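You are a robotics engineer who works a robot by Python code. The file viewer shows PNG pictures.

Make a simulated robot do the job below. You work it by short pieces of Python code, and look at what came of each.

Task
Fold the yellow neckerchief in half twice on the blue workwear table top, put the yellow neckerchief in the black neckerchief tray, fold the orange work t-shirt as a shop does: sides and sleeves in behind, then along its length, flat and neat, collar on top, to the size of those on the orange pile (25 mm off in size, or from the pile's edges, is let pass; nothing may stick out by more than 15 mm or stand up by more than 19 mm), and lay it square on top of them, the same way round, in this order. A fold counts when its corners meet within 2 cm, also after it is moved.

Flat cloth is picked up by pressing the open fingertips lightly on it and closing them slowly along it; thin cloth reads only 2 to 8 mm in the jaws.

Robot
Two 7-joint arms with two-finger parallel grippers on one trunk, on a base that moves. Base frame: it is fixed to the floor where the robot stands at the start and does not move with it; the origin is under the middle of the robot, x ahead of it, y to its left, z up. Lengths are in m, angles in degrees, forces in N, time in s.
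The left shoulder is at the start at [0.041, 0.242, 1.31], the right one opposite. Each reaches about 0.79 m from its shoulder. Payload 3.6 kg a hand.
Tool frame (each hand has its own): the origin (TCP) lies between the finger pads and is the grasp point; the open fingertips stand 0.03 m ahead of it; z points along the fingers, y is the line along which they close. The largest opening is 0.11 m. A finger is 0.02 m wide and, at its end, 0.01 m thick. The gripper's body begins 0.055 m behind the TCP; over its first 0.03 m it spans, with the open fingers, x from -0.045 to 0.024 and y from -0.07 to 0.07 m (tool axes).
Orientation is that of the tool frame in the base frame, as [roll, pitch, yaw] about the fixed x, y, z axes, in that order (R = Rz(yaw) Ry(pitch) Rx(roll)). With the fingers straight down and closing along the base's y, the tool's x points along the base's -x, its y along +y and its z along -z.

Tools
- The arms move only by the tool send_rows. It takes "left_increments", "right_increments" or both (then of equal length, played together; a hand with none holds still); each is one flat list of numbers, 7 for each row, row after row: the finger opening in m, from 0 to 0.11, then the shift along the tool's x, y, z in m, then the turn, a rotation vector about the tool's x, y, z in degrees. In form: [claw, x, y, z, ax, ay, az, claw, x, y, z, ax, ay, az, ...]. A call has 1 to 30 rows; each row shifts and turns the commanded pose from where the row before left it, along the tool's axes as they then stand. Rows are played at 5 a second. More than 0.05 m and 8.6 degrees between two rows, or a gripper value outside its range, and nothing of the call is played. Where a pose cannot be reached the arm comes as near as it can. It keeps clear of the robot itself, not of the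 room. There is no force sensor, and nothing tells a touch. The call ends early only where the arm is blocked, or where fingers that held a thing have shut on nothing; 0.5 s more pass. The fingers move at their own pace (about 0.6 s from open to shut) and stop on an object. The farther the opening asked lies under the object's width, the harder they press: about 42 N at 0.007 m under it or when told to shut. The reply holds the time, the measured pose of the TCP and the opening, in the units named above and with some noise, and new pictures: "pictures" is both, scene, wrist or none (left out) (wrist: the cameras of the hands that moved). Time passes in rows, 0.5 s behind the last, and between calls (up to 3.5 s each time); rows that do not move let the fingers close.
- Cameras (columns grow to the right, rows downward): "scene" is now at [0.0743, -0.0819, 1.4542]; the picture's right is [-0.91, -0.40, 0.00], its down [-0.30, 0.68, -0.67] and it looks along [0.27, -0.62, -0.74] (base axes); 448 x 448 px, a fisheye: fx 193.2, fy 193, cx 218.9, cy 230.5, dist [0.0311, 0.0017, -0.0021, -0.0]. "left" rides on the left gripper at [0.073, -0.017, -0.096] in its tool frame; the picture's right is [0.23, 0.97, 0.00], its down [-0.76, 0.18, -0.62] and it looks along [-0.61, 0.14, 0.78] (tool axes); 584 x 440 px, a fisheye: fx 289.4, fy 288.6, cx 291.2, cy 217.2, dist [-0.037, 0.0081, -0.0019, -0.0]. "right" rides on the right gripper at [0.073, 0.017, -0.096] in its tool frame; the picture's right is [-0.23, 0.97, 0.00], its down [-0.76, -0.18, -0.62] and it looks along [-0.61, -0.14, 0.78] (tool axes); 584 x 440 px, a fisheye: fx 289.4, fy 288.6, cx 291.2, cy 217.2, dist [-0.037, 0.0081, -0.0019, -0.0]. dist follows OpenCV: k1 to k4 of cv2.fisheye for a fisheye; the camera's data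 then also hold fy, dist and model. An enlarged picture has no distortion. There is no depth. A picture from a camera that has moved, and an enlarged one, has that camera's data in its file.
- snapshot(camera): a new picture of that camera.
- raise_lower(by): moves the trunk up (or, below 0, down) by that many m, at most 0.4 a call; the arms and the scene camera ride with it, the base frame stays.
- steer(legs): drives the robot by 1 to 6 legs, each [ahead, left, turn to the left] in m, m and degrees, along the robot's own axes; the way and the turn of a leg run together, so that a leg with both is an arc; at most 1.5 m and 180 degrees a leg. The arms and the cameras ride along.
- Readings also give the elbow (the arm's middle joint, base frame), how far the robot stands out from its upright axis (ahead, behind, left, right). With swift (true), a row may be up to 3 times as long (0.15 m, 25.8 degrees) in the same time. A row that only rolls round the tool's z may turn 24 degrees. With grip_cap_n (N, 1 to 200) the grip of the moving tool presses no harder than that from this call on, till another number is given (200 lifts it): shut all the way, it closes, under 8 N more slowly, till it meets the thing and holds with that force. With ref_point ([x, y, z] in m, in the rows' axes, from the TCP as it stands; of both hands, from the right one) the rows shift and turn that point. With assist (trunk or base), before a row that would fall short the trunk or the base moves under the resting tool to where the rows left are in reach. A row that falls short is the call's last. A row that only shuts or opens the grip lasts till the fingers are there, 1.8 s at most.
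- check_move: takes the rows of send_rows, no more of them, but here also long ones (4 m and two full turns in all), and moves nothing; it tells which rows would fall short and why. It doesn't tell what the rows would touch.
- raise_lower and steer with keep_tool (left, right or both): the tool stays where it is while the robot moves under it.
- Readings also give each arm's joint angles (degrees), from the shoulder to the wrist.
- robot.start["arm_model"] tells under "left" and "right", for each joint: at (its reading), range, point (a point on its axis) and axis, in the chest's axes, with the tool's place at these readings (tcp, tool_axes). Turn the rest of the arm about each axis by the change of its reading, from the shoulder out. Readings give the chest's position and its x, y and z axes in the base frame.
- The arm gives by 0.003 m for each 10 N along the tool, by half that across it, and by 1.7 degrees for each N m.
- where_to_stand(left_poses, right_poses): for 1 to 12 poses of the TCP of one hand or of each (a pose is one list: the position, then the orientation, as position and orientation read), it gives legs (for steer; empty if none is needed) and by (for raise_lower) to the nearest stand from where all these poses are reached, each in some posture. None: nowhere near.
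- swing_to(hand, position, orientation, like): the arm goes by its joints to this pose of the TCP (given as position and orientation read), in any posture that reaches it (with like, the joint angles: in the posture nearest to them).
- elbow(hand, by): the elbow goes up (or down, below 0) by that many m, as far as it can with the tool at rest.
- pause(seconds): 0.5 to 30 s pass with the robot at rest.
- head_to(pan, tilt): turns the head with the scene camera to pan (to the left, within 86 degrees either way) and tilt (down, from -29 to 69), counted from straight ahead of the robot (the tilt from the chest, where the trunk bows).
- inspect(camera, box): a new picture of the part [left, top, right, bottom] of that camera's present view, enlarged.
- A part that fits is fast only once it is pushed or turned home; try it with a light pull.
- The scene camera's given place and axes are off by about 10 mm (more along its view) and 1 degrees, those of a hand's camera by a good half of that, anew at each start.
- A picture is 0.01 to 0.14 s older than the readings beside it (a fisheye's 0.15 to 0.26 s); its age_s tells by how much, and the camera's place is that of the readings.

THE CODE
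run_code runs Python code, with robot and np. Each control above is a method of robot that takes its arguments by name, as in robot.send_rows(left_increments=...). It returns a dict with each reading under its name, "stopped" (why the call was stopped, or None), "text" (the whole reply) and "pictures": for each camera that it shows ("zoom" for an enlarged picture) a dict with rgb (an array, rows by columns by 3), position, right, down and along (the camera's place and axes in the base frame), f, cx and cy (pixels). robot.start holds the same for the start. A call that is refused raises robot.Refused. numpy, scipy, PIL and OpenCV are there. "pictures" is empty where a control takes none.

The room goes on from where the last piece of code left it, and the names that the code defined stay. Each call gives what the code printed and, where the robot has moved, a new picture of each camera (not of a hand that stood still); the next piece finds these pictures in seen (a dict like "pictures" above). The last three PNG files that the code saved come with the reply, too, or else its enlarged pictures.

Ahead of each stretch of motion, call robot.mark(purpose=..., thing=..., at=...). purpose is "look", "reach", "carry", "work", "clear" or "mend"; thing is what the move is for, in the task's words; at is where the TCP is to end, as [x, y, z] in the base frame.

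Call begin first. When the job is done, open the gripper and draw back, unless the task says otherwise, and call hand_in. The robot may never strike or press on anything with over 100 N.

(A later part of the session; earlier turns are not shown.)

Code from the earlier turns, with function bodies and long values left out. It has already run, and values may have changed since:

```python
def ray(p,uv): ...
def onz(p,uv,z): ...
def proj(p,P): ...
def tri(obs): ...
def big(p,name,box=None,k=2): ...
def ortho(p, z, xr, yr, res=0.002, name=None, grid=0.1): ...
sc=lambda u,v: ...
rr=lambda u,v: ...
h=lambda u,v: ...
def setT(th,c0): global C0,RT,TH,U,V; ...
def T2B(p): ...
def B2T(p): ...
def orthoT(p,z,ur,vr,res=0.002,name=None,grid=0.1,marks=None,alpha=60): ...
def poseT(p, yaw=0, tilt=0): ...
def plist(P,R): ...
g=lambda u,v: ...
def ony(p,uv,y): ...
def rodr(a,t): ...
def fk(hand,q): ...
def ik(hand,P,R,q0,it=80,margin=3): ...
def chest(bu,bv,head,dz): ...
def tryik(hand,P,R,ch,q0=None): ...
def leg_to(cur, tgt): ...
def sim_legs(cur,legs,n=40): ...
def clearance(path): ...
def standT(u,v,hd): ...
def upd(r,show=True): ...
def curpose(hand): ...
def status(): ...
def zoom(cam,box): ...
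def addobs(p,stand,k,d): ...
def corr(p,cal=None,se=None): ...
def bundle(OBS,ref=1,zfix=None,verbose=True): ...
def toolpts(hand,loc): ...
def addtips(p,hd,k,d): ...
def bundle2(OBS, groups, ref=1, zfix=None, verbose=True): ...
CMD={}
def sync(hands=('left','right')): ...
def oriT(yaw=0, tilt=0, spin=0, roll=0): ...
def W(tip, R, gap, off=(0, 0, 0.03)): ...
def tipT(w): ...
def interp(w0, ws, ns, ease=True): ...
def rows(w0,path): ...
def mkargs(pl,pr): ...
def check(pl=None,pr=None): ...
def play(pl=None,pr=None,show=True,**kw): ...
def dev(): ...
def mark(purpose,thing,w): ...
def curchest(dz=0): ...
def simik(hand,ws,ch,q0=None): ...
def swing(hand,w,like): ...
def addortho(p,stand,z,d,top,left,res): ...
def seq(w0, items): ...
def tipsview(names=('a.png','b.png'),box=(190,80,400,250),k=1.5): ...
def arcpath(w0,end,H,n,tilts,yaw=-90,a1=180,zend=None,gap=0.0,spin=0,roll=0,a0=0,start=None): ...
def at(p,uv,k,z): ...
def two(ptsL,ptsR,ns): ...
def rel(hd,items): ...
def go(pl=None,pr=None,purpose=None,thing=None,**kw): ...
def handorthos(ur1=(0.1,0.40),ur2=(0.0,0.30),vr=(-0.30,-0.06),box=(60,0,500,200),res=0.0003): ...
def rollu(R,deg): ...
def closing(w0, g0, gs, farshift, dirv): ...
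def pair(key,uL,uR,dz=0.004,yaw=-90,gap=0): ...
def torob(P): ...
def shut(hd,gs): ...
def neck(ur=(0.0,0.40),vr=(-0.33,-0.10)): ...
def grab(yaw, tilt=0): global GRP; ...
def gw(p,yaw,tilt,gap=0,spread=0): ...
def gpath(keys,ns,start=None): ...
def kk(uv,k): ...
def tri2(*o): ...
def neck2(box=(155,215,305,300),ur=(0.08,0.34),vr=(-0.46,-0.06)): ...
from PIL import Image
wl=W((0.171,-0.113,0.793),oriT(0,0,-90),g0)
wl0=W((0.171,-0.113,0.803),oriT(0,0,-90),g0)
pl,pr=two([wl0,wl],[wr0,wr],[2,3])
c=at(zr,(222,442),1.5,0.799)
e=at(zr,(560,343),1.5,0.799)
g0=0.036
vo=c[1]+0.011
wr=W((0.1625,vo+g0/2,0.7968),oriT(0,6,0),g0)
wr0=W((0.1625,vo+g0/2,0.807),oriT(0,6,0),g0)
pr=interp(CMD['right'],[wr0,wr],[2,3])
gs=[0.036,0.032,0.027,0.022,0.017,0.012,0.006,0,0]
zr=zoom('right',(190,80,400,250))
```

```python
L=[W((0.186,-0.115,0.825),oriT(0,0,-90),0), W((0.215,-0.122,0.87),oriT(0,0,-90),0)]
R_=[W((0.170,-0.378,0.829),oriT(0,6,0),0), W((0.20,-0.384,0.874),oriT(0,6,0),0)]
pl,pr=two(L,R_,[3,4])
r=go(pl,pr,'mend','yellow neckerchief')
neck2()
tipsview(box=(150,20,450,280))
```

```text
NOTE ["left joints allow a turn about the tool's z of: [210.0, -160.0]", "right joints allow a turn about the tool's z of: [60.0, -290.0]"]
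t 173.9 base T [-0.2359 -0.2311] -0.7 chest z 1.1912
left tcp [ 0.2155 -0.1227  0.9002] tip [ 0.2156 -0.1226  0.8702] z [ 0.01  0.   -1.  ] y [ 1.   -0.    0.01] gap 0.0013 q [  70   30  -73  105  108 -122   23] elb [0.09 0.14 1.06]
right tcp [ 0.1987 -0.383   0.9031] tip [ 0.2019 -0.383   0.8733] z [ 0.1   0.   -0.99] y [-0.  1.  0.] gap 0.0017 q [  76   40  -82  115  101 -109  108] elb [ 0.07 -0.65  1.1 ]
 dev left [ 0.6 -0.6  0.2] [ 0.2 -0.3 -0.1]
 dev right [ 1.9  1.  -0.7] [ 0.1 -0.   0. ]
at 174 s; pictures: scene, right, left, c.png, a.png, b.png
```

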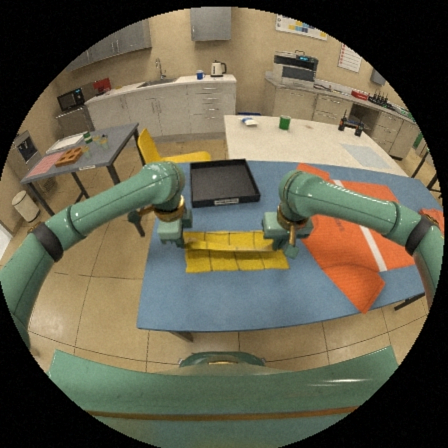

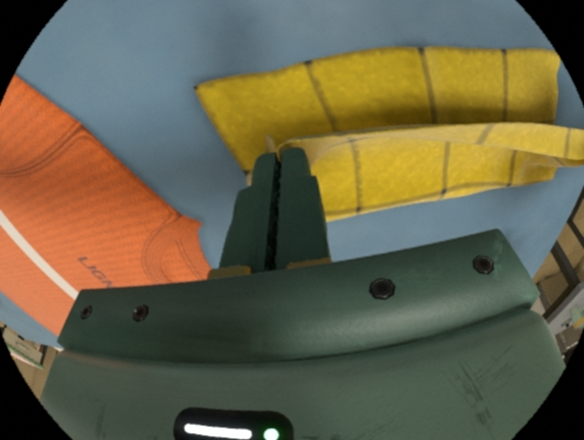

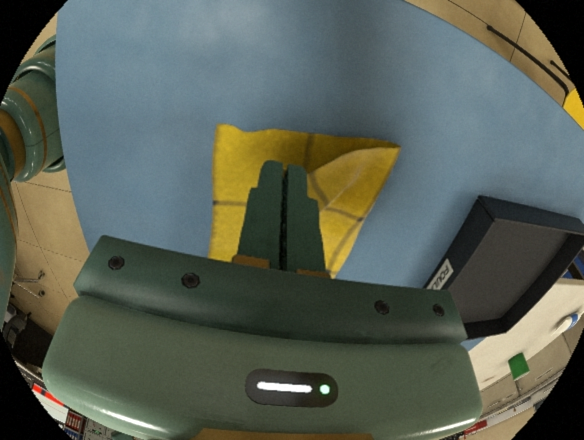

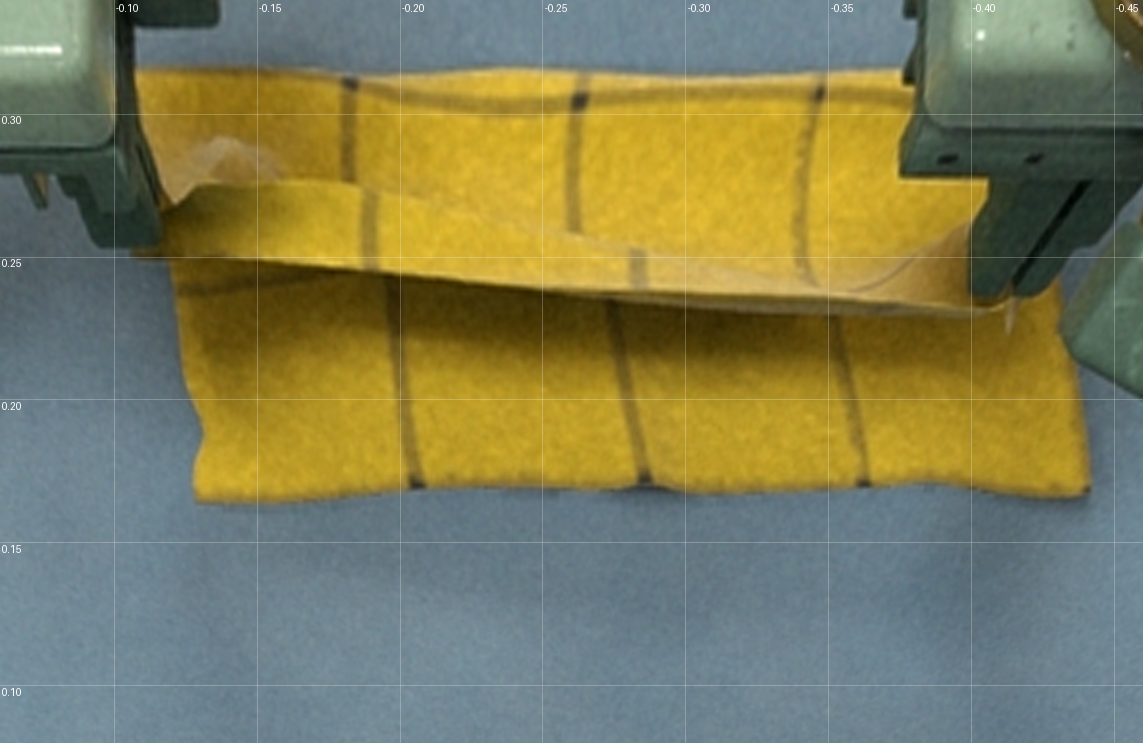

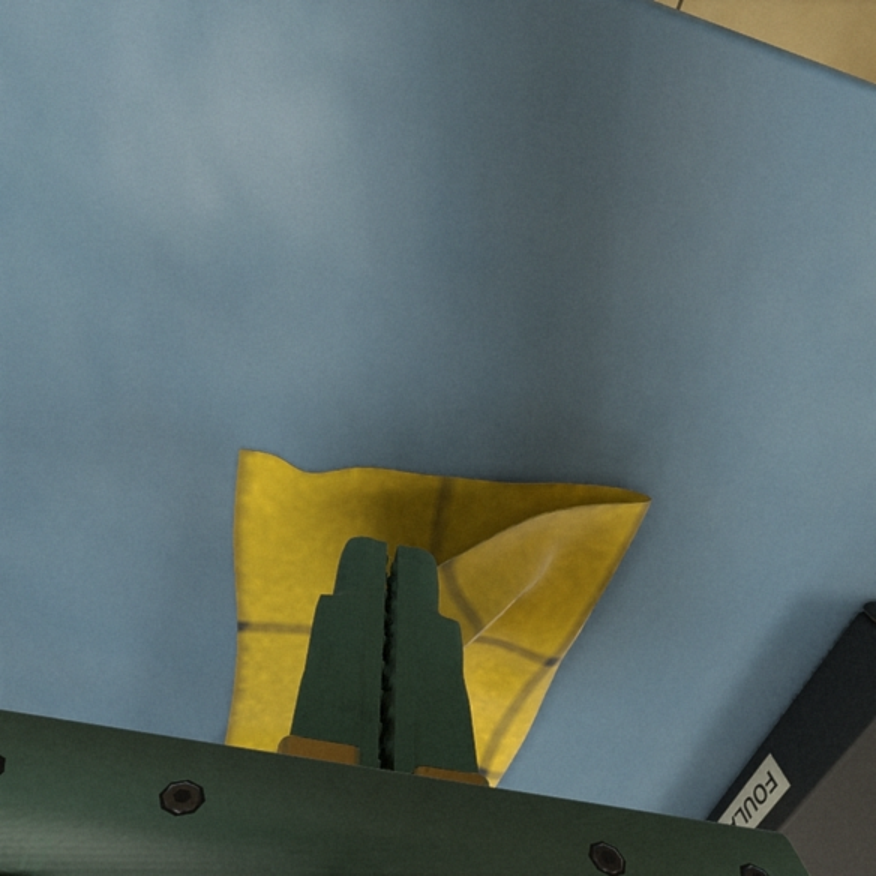

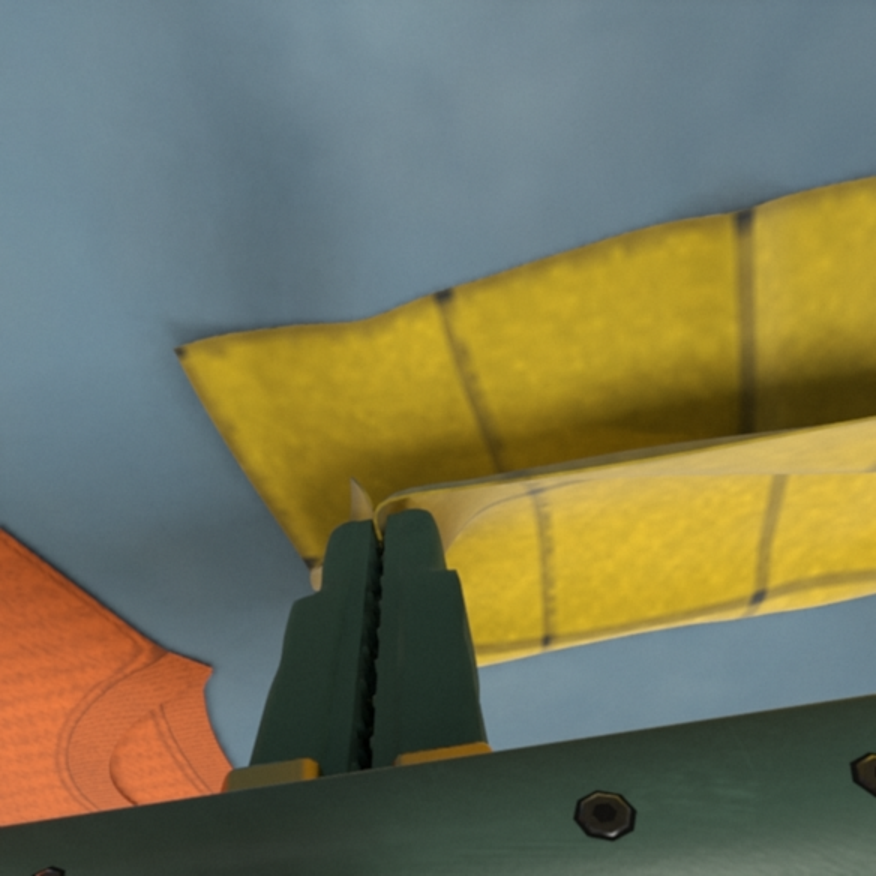

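```python
def kk(keys):
    L=[W((u,-0.133,z_),oriT(0,t,-90),0) for u,z_,t in keys]
    R_=[W((u-0.004,-0.394,z_+0.016),oriT(0,t+4,0),0) for u,z_,t in keys]
    return L,R_
L,R_=kk([(0.245,0.93,5),(0.235,0.995,12),(0.225,1.04,18)])
pl,pr=two(L,R_,[3,3,4])
r=go(pl,pr,'mend','yellow neckerchief')
z1=zoom('scene',(150,170,310,310)); big(z1,'a.png',k=2)
```

```text
NOTE ["left joints allow a turn about the tool's z of: [230.0, -150.0]", "right joints allow a turn about the tool's z of: [60.0, -310.0]"]
t 176.8 base T [-0.2359 -0.2311] -0.7 chest z 1.1905
left tcp [ 0.2151 -0.1337  1.0682] tip [ 0.2243 -0.1335  1.0397] z [ 0.31  0.01 -0.95] y [0.95 0.   0.31] gap 0.0013 q [  96   31  -75  119  122 -128   41] elb [0.12 0.14 1.18]
right tcp [ 0.2108 -0.3938  1.0834] tip [ 0.2221 -0.3938  1.0556] z [ 0.38  0.   -0.93] y [-0.  1. -0.] gap 0.0017 q [ 100   44  -78  126  118 -119  119] elb [ 0.07 -0.67  1.2 ]
 dev left [-0.7 -0.5 -0.3] [0.3 0.  0.1]
 dev right [ 1.1  0.2 -0.4] [ 0.  -0.1  0.1]
at 177 s; pictures: scene, right, left, a.png
```

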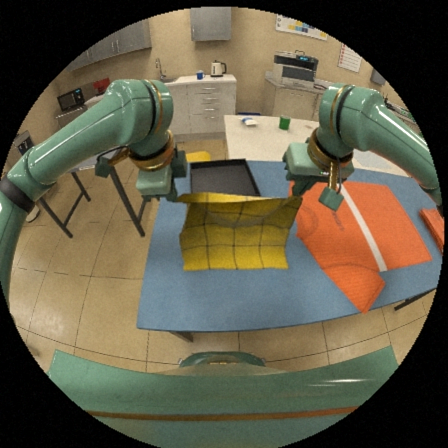

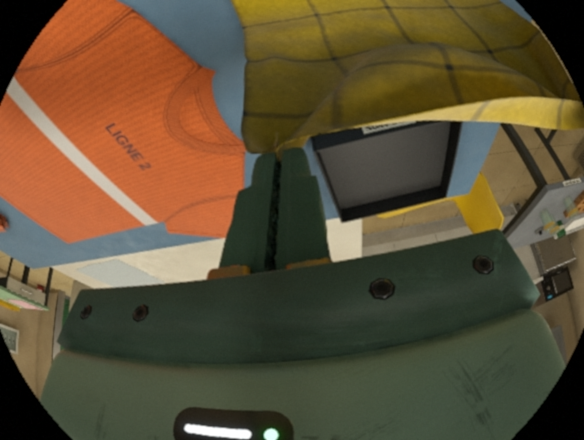

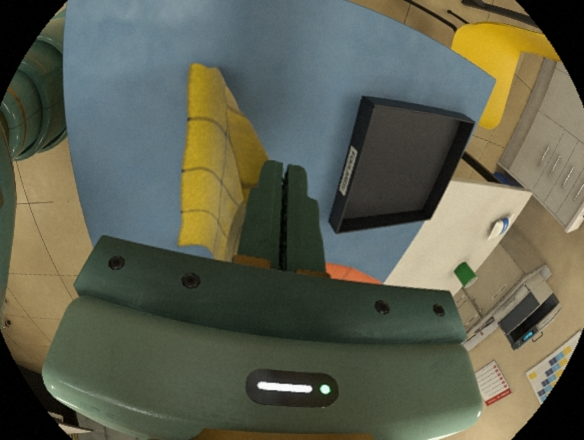

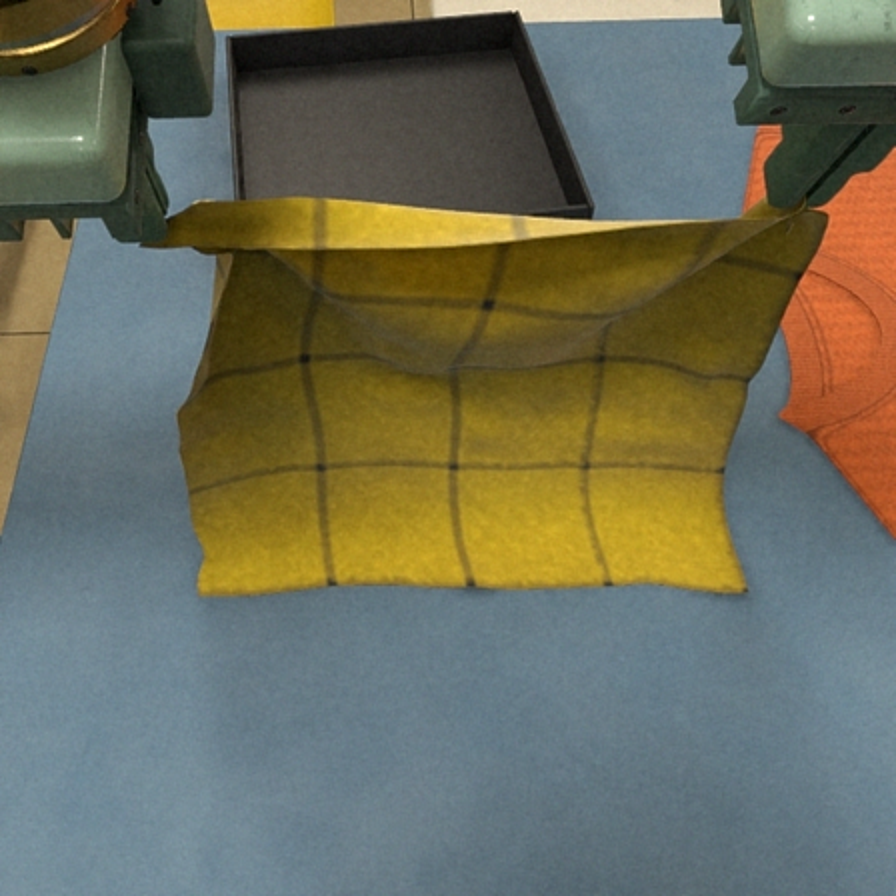

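```python
for uv in [(470,585),(332,584),(609,584),(198,596),(747,592)]: print(at(z1,uv,2,0.798).round(4))
for z_ in (0.80,0.81,0.82,0.83):
    print(z_,[at(z1,uv,2,z_).round(3).tolist() for uv in [(190,491),(320,467),(455,467),(586,466),(722,470)]])
for z_ in (0.87,0.89,0.91):
    print(z_,[at(z1,uv,2,z_).round(3).tolist() for uv in [(205,381),(305,358),(455,370),(601,357),(748,380)]])
```

```text
[ 0.175  -0.2791  0.798 ]
[ 0.1774 -0.1989  0.798 ]
[ 0.1739 -0.3596  0.798 ]
[ 0.1715 -0.1215  0.798 ]
[ 0.1672 -0.438   0.798 ]
0.8 [[0.241, -0.11, 0.8], [0.257, -0.19, 0.8], [0.255, -0.275, 0.8], [0.254, -0.358, 0.8], [0.249, -0.442, 0.8]]
0.81 [[0.235, -0.112, 0.81], [0.251, -0.191, 0.81], [0.249, -0.274, 0.81], [0.247, -0.355, 0.81], [0.243, -0.438, 0.81]]
0.82 [[0.229, -0.115, 0.82], [0.244, -0.192, 0.82], [0.242, -0.274, 0.82], [0.241, -0.353, 0.82], [0.236, -0.434, 0.82]]
0.83 [[0.223, -0.117, 0.83], [0.238, -0.193, 0.83], [0.236, -0.273, 0.83], [0.235, -0.35, 0.83], [0.23, -0.43, 0.83]]
0.87 [[0.273, -0.127, 0.87], [0.289, -0.185, 0.87], [0.277, -0.273, 0.87], [0.285, -0.36, 0.87], [0.266, -0.442, 0.87]]
0.89 [[0.257, -0.132, 0.89], [0.272, -0.187, 0.89], [0.262, -0.271, 0.89], [0.269, -0.354, 0.89], [0.25, -0.432, 0.89]]
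0.91 [[0.242, -0.136, 0.91], [0.256, -0.189, 0.91], [0.246, -0.269, 0.91], [0.253, -0.348, 0.91], [0.235, -0.423, 0.91]]
at 177 s; pictures: none, as the robot has not moved
```

```python
def kk(keys):
    L=[W((u,-0.133+dv,z_),oriT(0,t,-90),0) for u,z_,t,dv,du,dz in keys]
    R_=[W((u+du,-0.395+dv,z_+dz),oriT(0,t+4,0),0) for u,z_,t,dv,du,dz in keys]
    return L,R_
L,R_=kk([(0.285,0.995,14,-0.008,-0.004,0.016),(0.335,0.935,8,-0.01,-0.004,0.016),(0.305,0.90,3,-0.004,-0.008,0.014),(0.25,0.865,0,0.002,-0.015,0.008),(0.218,0.832,0,0.005,-0.02,0.004)])
pl,pr=two(L,R_,[4,4,3,4,4])
r=go(pl,pr,'mend','yellow neckerchief')
neck2()
tipsview(box=(150,20,450,280))
```

```text
NOTE ["left joints allow a turn about the tool's z of: [190.0, -160.0]", "right joints allow a turn about the tool's z of: [70.0, -280.0]"]
t 181.1 base T [-0.2359 -0.2311] -0.7 chest z 1.1908
left tcp [ 0.218  -0.1283  0.8625] tip [ 0.2181 -0.1284  0.8325] z [ 0.01 -0.   -1.  ] y [ 1.   -0.01  0.01] gap 0.0013 q [  65   28  -72  101  101 -118   18] elb [0.09 0.13 1.04]
right tcp [ 0.1969 -0.3894  0.8658] tip [ 0.199  -0.3894  0.8359] z [ 0.07  0.   -1.  ] y [-0.  1.  0.] gap 0.0017 q [  70   40  -81  112   97 -107  104] elb [ 0.06 -0.65  1.07]
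 dev left [ 0.1 -0.4  0.5] [-0.2 -0.3 -0.3]
 dev right [ 1.   0.6 -0.1] [ 0.1 -0.1  0. ]
at 181 s; pictures: scene, right, left, c.png, a.png, b.png
```

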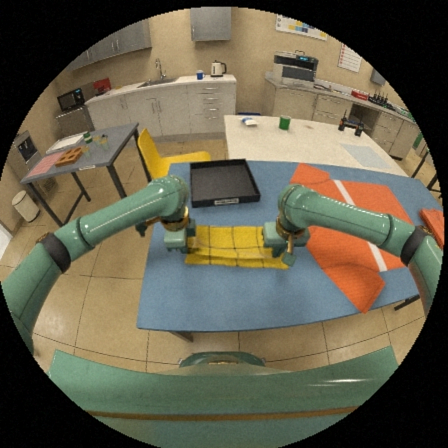

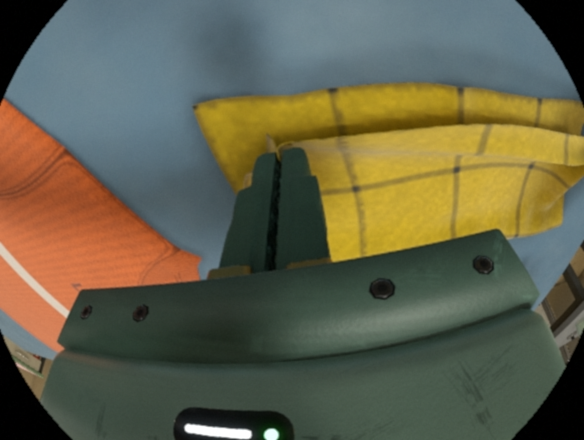

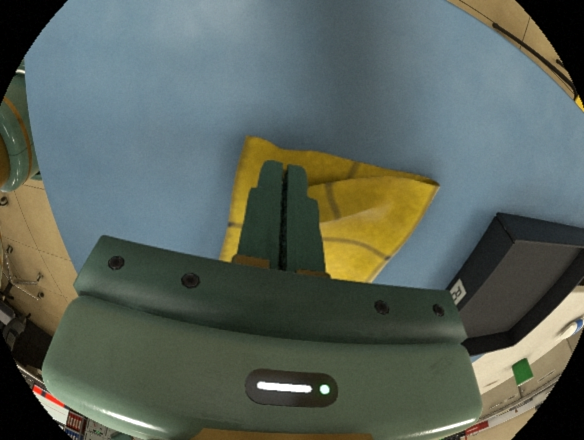

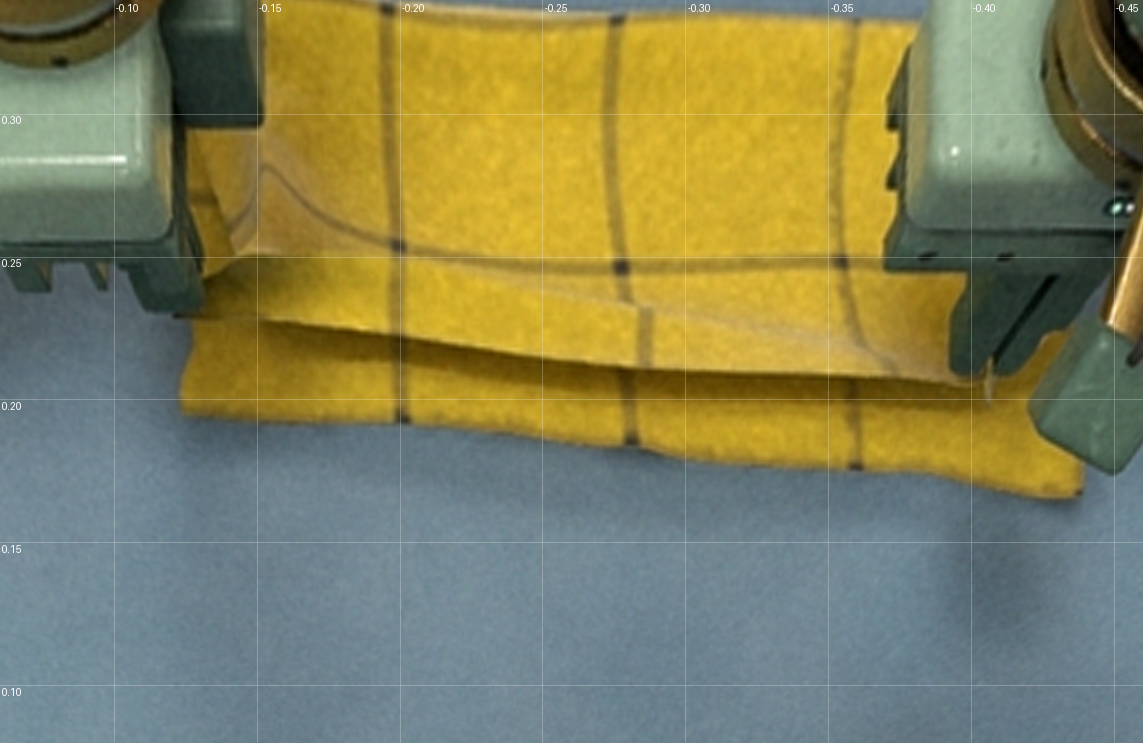

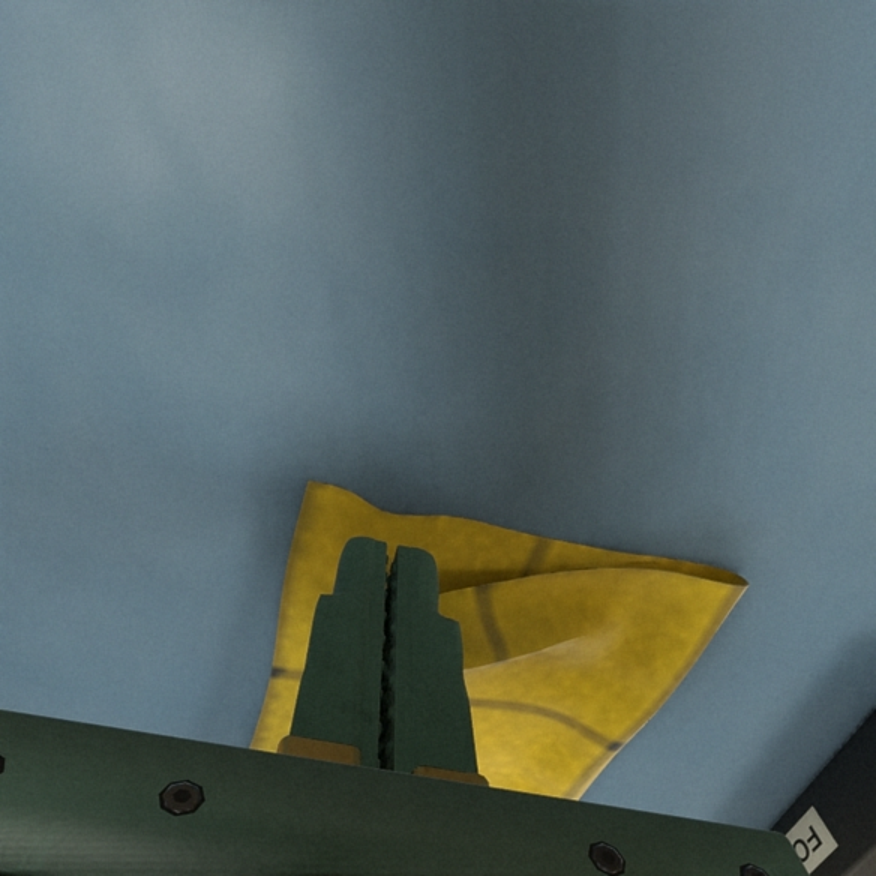

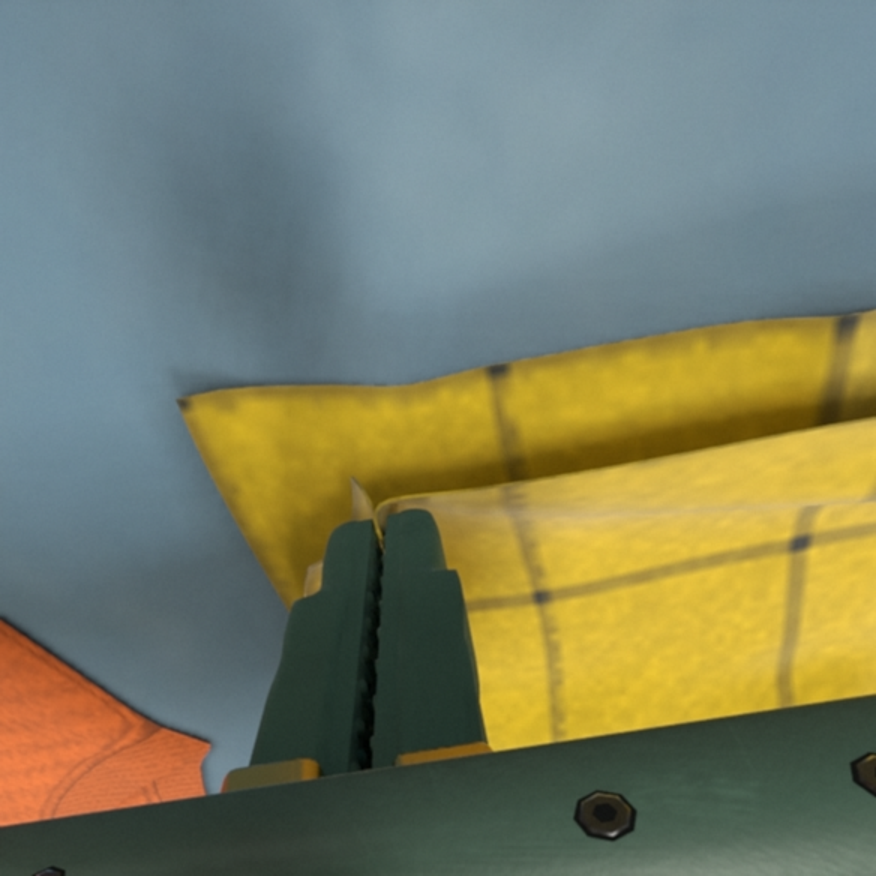

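```python
zl=zoom('left',(150,20,450,280)); zr=zoom('right',(150,20,450,280))
for z_ in (0.797,0.801):
    print(z_,'L corner',at(zl,(309,481),1.5,z_).round(4),'L line',at(zl,(273,673),1.5,z_).round(4),'L crease',at(zl,(747,584),1.5,z_).round(4))
    print('   R corner',at(zr,(178,402),1.5,z_).round(4),'R line',at(zr,(498,366),1.5,z_).round(4),'R mid',at(zr,(848,315),1.5,z_).round(4))
Image.new('RGB',(8,8)).save('a.png')
```

```text
0.797 L corner [ 0.1936 -0.1235  0.797 ] L line [ 0.1906 -0.2004  0.797 ] L crease [ 0.3393 -0.125   0.797 ]
   R corner [ 0.1656 -0.4358  0.797 ] R line [ 0.1754 -0.3563  0.797 ] R mid [ 0.1828 -0.2756  0.797 ]
0.801 L corner [ 0.1938 -0.1217  0.801 ] L line [ 0.1909 -0.1968  0.801 ] L crease [ 0.3361 -0.1232  0.801 ]
   R corner [ 0.1645 -0.4341  0.801 ] R line [ 0.1741 -0.3566  0.801 ] R mid [ 0.1814 -0.2781  0.801 ]
at 181 s; pictures: a.png
```

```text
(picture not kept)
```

```python
wl=W((0.226,-0.128,0.8015),oriT(0,0,-90),0); wr=W((0.183,-0.389,0.805),oriT(0,4,0),0)
pl,pr=two([W((0.219,-0.135,0.815),oriT(0,0,-90),0),wl],[W((0.183,-0.397,0.819),oriT(0,4,0),0),wr],[3,3])
def opening(w0,gs,dirv,g0=0.002):
    return [(w0[0]-RT@np.array(dirv,float)*(g_-g0)/2,w0[1],g_) for g_ in gs]
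ol=opening(wl,[0.012,0.02,0.026,0.03,0.03],(1,0,0)); orr=opening(wr,[0.012,0.02,0.028,0.036,0.042],(0,1,0))
r=go(pl+ol,pr+orr,'mend','yellow neckerchief')
neck2(ur=(0.1,0.36))
tipsview(box=(150,20,450,280))
```

```text
NOTE ["left joints allow a turn about the tool's z of: [180.0, -160.0]", "right joints allow a turn about the tool's z of: [70.0, -270.0]"]
t 183.9 base T [-0.2359 -0.2311] -0.7 chest z 1.1907
left tcp [ 0.2124 -0.1276  0.8317] tip [ 0.2124 -0.1276  0.8017] z [ 0.  0. -1.] y [1. 0. 0.] gap 0.0295 q [  60   27  -71  100   95 -116   15] elb [0.07 0.13 1.02]
right tcp [ 0.1818 -0.4085  0.8349] tip [ 0.1839 -0.4086  0.805 ] z [ 0.07 -0.   -1.  ] y [ 0.  1. -0.] gap 0.0424 q [  65   43  -81  113   91 -102  100] elb [ 0.04 -0.67  1.06]
 dev left [0.4 0.4 0.2] [ 0.  -0.1  0.1]
 dev right [ 0.9  0.4 -0. ] [-0.1  0.  -0.1]
at 184 s; pictures: scene, right, left, c.png, a.png, b.png
```

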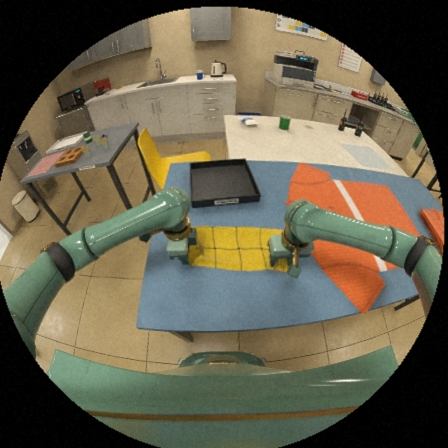

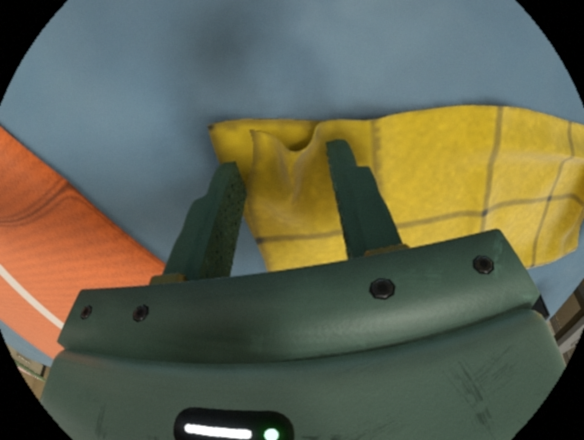

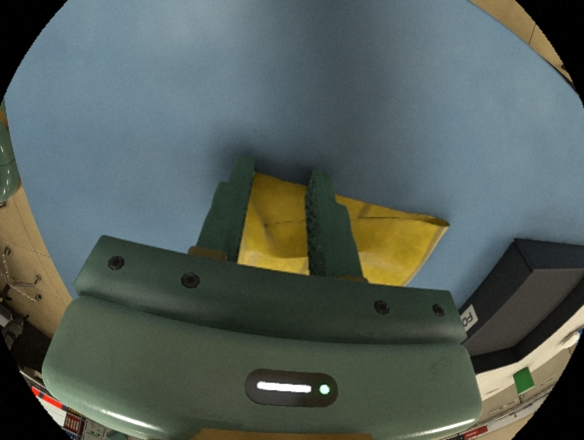

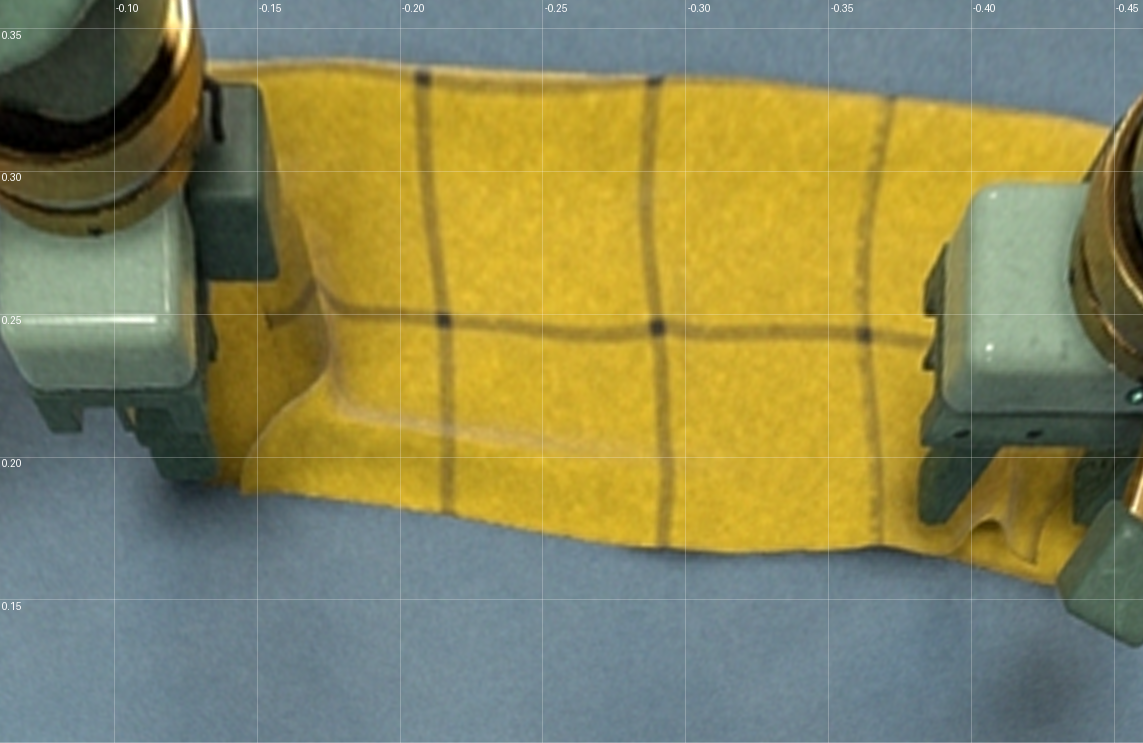

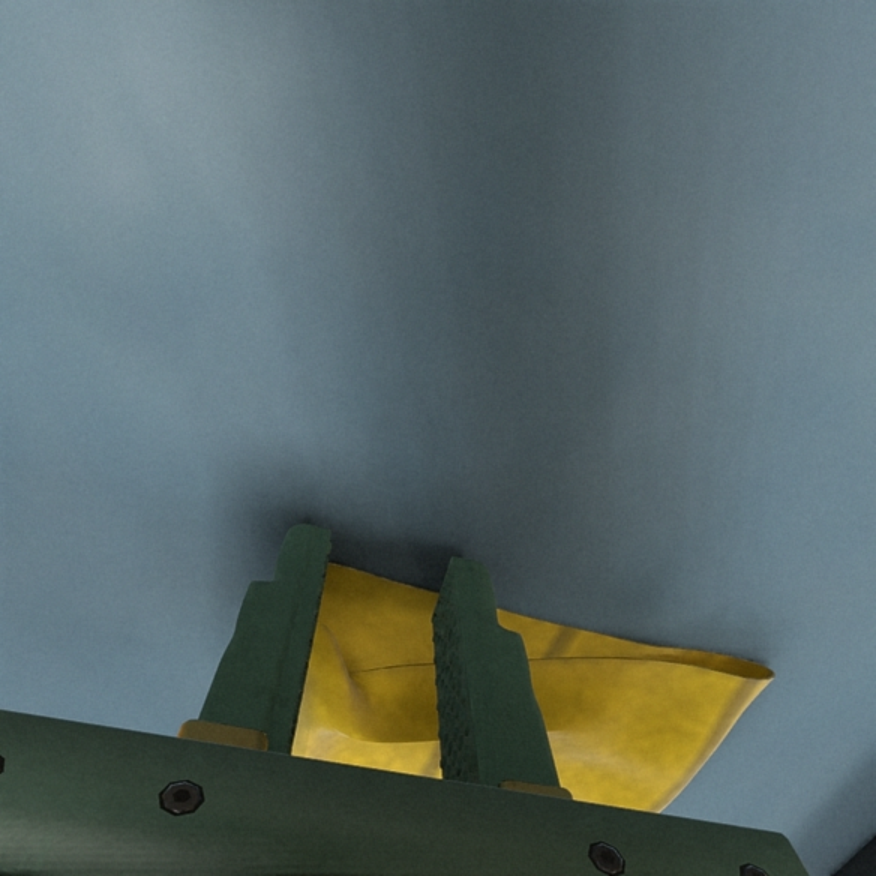

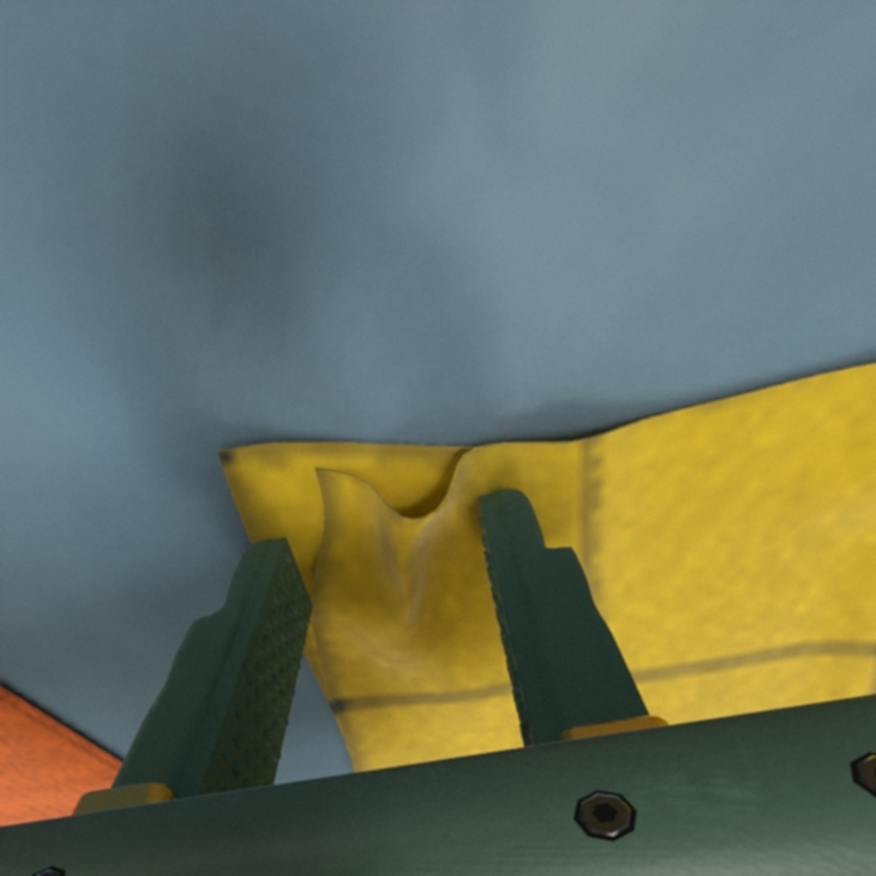

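```python
zl=zoom('left',(190,110,400,290)); zr=zoom('right',(150,20,450,280))
z1=zoom('scene',(170,220,300,280))
for z_ in (0.799,0.803,0.81):
    print(z_,'R top corner',at(zr,(316,467),1.5,z_).round(4),'R bottom',at(zr,(220,452),1.5,z_).round(4),'pleat',at(zr,(412,517),1.5,z_).round(4),'foot',at(zr,(470,447),1.5,z_).round(4),'foot2',at(zr,(360,480),1.5,z_).round(4))
big(zl,'a.png',k=1.5); big(z1,'b.png',k=2)
```

```text
0.799 R top corner [ 0.1612 -0.419   0.799 ] R bottom [ 0.1535 -0.4376  0.799 ] pleat [ 0.1776 -0.4016  0.799 ] foot [ 0.1644 -0.3862  0.799 ] foot2 [ 0.1662 -0.4107  0.799 ]
0.803 R top corner [ 0.1596 -0.4181  0.803 ] R bottom [ 0.1521 -0.436   0.803 ] pleat [ 0.1754 -0.4012  0.803 ] foot [ 0.1627 -0.3863  0.803 ] foot2 [ 0.1644 -0.41    0.803 ]
0.81 R top corner [ 0.1567 -0.4163  0.81  ] R bottom [ 0.1496 -0.4333  0.81  ] pleat [ 0.1716 -0.4005  0.81  ] foot [ 0.1596 -0.3864  0.81  ] foot2 [ 0.1613 -0.4087  0.81  ]
at 184 s; pictures: a.png, b.png
```

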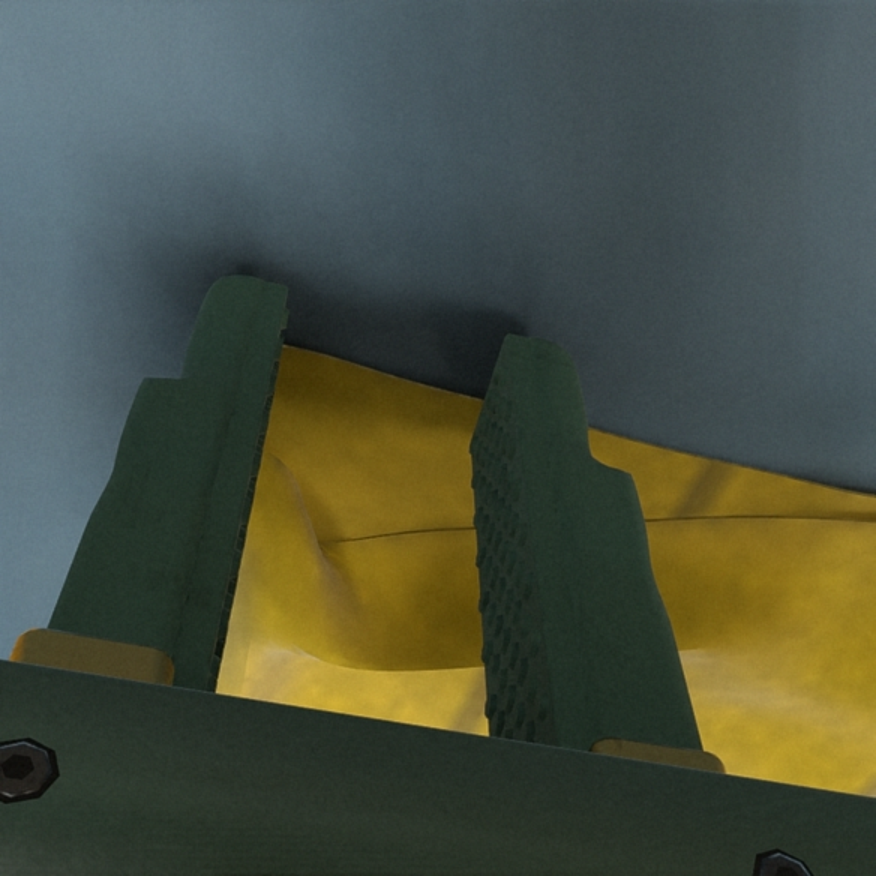

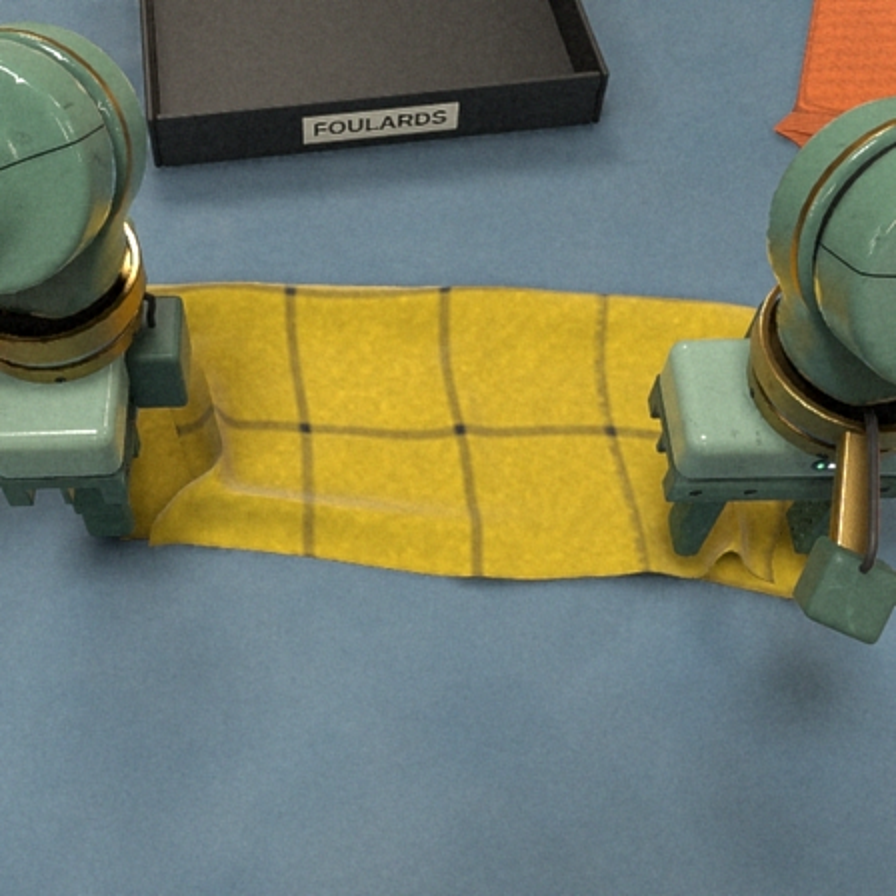

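```python
RL=oriT(0,0,-90); RR=oriT(0,0,0)
L=[W((0.219,-0.131,0.822),RL,0.04),W((0.222,-0.139,0.820),RL,0.04),W((0.222,-0.160,0.801),RL,0.04),W((0.222,-0.160,0.7980),RL,0.04),W((0.222,-0.160,0.7980),RL,0.04),W((0.222,-0.141,0.7980),RL,0.04)]
R_=[W((0.180,-0.406,0.822),RR,0.040),W((0.174,-0.398,0.818),RR,0.034),W((0.173,-0.394,0.804),RR,0.028),W((0.173,-0.394,0.8010),RR,0.028),W((0.173,-0.394,0.8010),RR,0.028),W((0.171,-0.4025,0.8010),RR,0.045)]
pl,pr=two(L,R_,[2,2,3,1,1,5])
r=go(pl,pr,'mend','yellow neckerchief')
neck2(ur=(0.1,0.36))
tipsview(box=(150,20,450,280))
```

```text
NOTE ["left joints allow a turn about the tool's z of: [180.0, -160.0]", "right joints allow a turn about the tool's z of: [70.0, -270.0]"]
t 187.1 base T [-0.236 -0.231] -0.7 chest z 1.1907
left tcp [ 0.2223 -0.1405  0.8282] tip [ 0.2223 -0.1405  0.7982] z [-0. -0. -1.] y [ 1.  0. -0.] gap 0.0398 q [  61   24  -72   95   95 -115   14] elb [0.08 0.11 1.02]
right tcp [ 0.1729 -0.4012  0.8313] tip [ 0.173  -0.401   0.8013] z [ 0.    0.01 -1.  ] y [0.   1.   0.01] gap 0.0447 q [  66   42  -82  112   95 -103  101] elb [ 0.04 -0.66  1.06]
 dev left [0.3 0.5 0.2] [-0.   0.   0.1]
 dev right [2.  1.5 0.3] [ 0.3 -0.2 -0.1]
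at 187 s; pictures: scene, right, left, c.png, a.png, b.png
```

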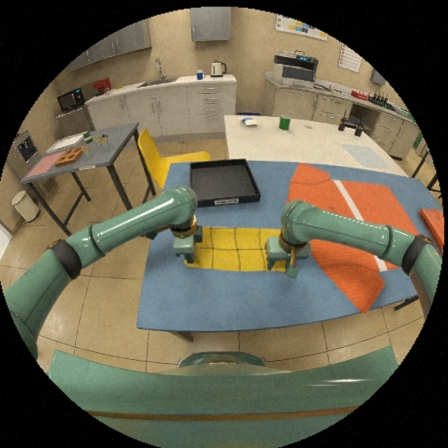

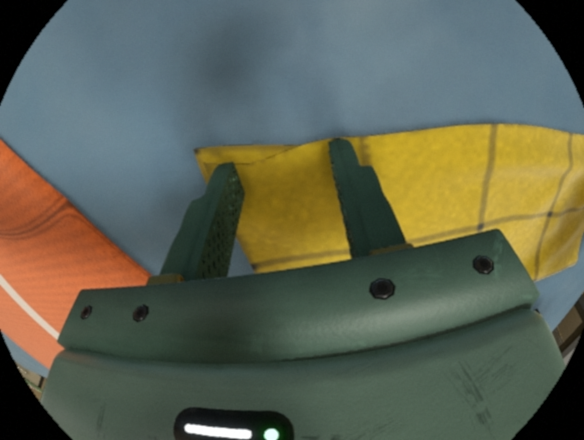

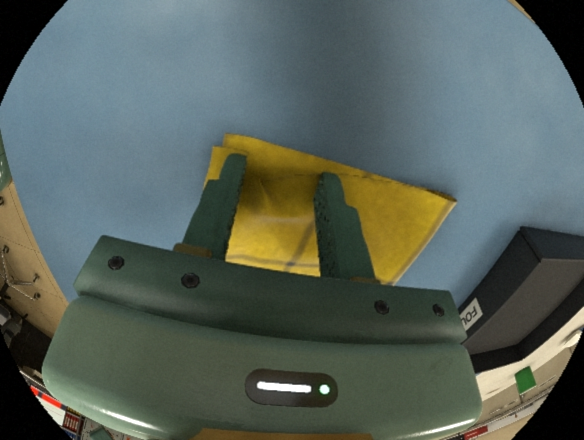

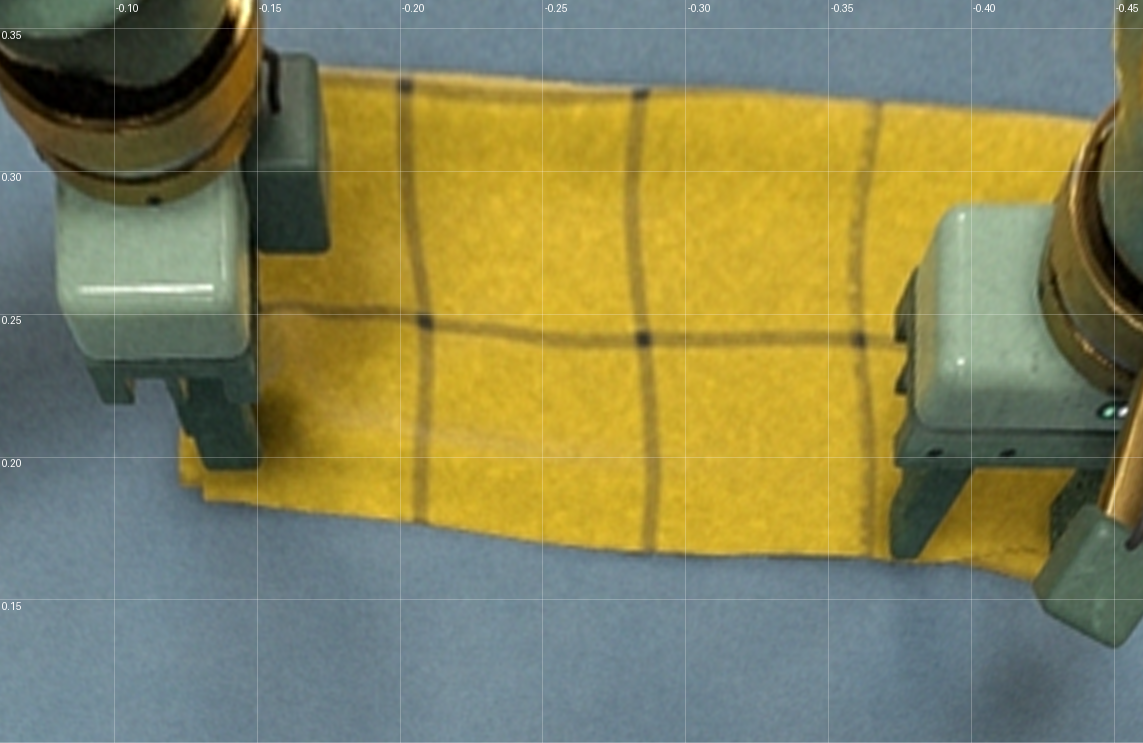

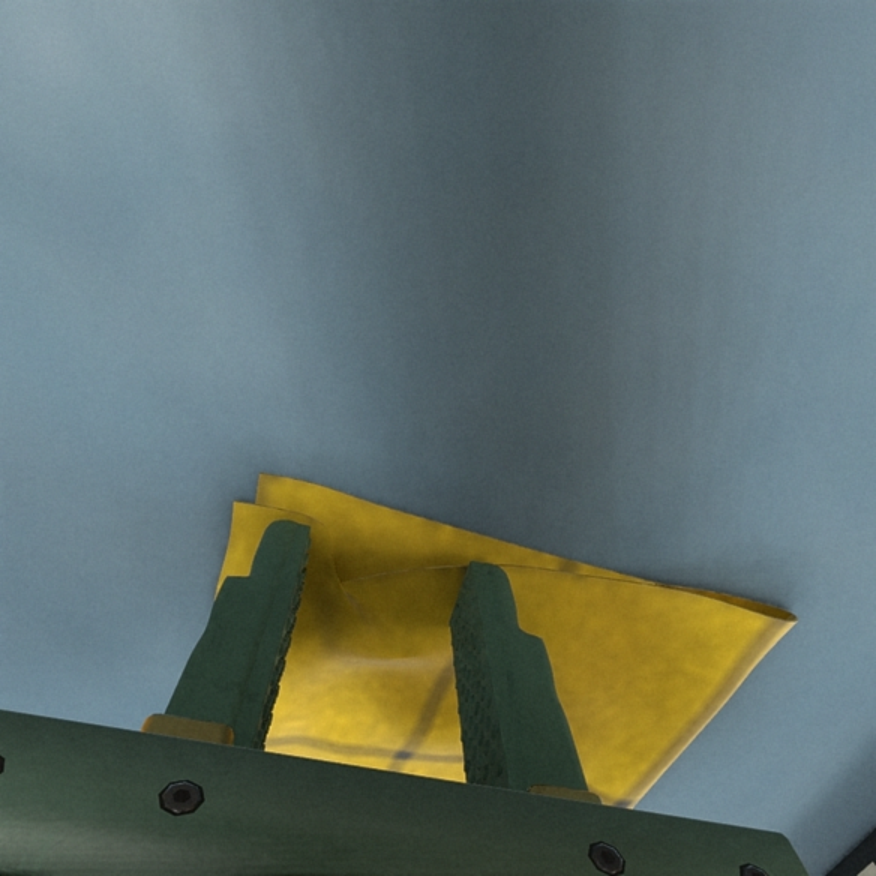

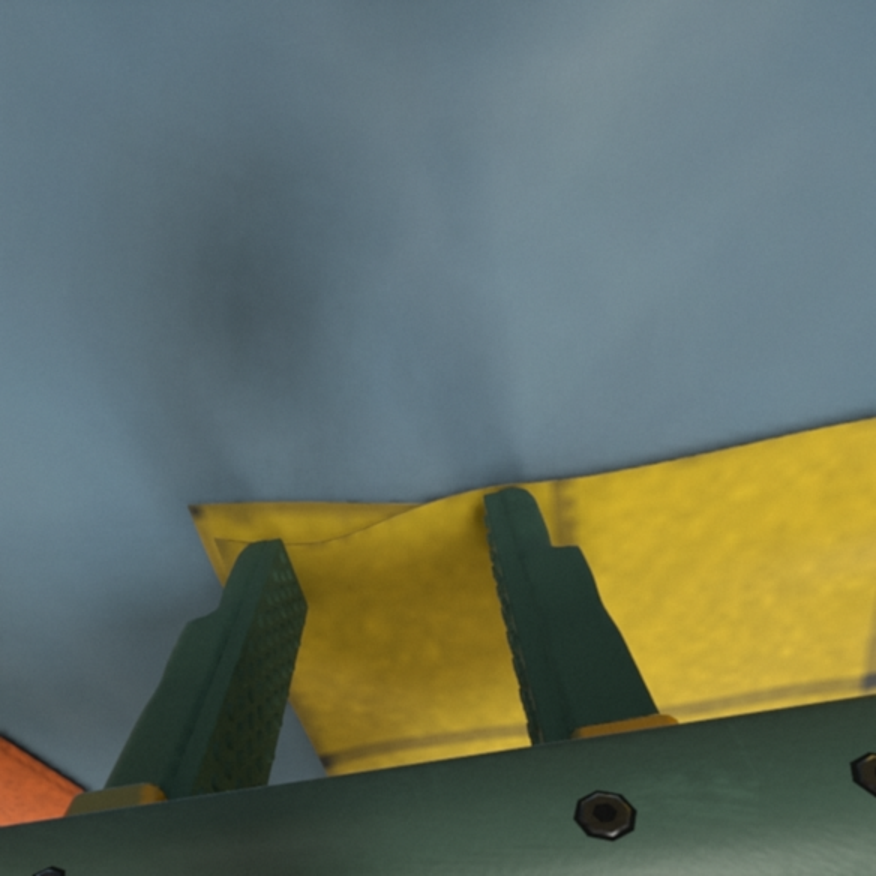

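```python
L=[W((0.224,-0.134,0.7980),RL,0.04),W((0.224,-0.132,0.815),RL,0.04),W((0.21,-0.10,0.90),RL,0.04)]
R_=[W((0.171,-0.4025,0.8010),RR,0.045),W((0.171,-0.4025,0.818),RR,0.045),W((0.19,-0.42,0.904),oriT(0,0,35),0.04)]
pl,pr=two(L,R_,[2,2,6])
r=go(pl,pr,'clear','yellow neckerchief')
neck2(ur=(0.1,0.36))
tipsview(box=(150,20,450,280))
```

```text
NOTE ["left joints allow a turn about the tool's z of: [210.0, -160.0]", "right joints allow a turn about the tool's z of: [110.0, -260.0]"]
t 189.7 base T [-0.2359 -0.2311] -0.7 chest z 1.1901
left tcp [ 0.2097 -0.0996  0.9302] tip [ 0.2098 -0.0995  0.9002] z [ 0.  0. -1.] y [1. 0. 0.] gap 0.0396 q [  73   34  -72  110  115 -124   25] elb [0.09 0.16 1.08]
right tcp [ 0.1909 -0.4201  0.9334] tip [ 0.1911 -0.4201  0.9034] z [ 0.01  0.   -1.  ] y [-0.57  0.82 -0.  ] gap 0.0389 q [  78   45  -78  116  114 -115   71] elb [ 0.05 -0.68  1.11]
 dev left [-0.2  0.5  0.2] [ 0.1 -0.1  0.2]
 dev right [ 1.1 -0.1 -0.6] [ 0.  -0.4 -0.1]
at 190 s; pictures: scene, right, left, c.png, a.png, b.png
```

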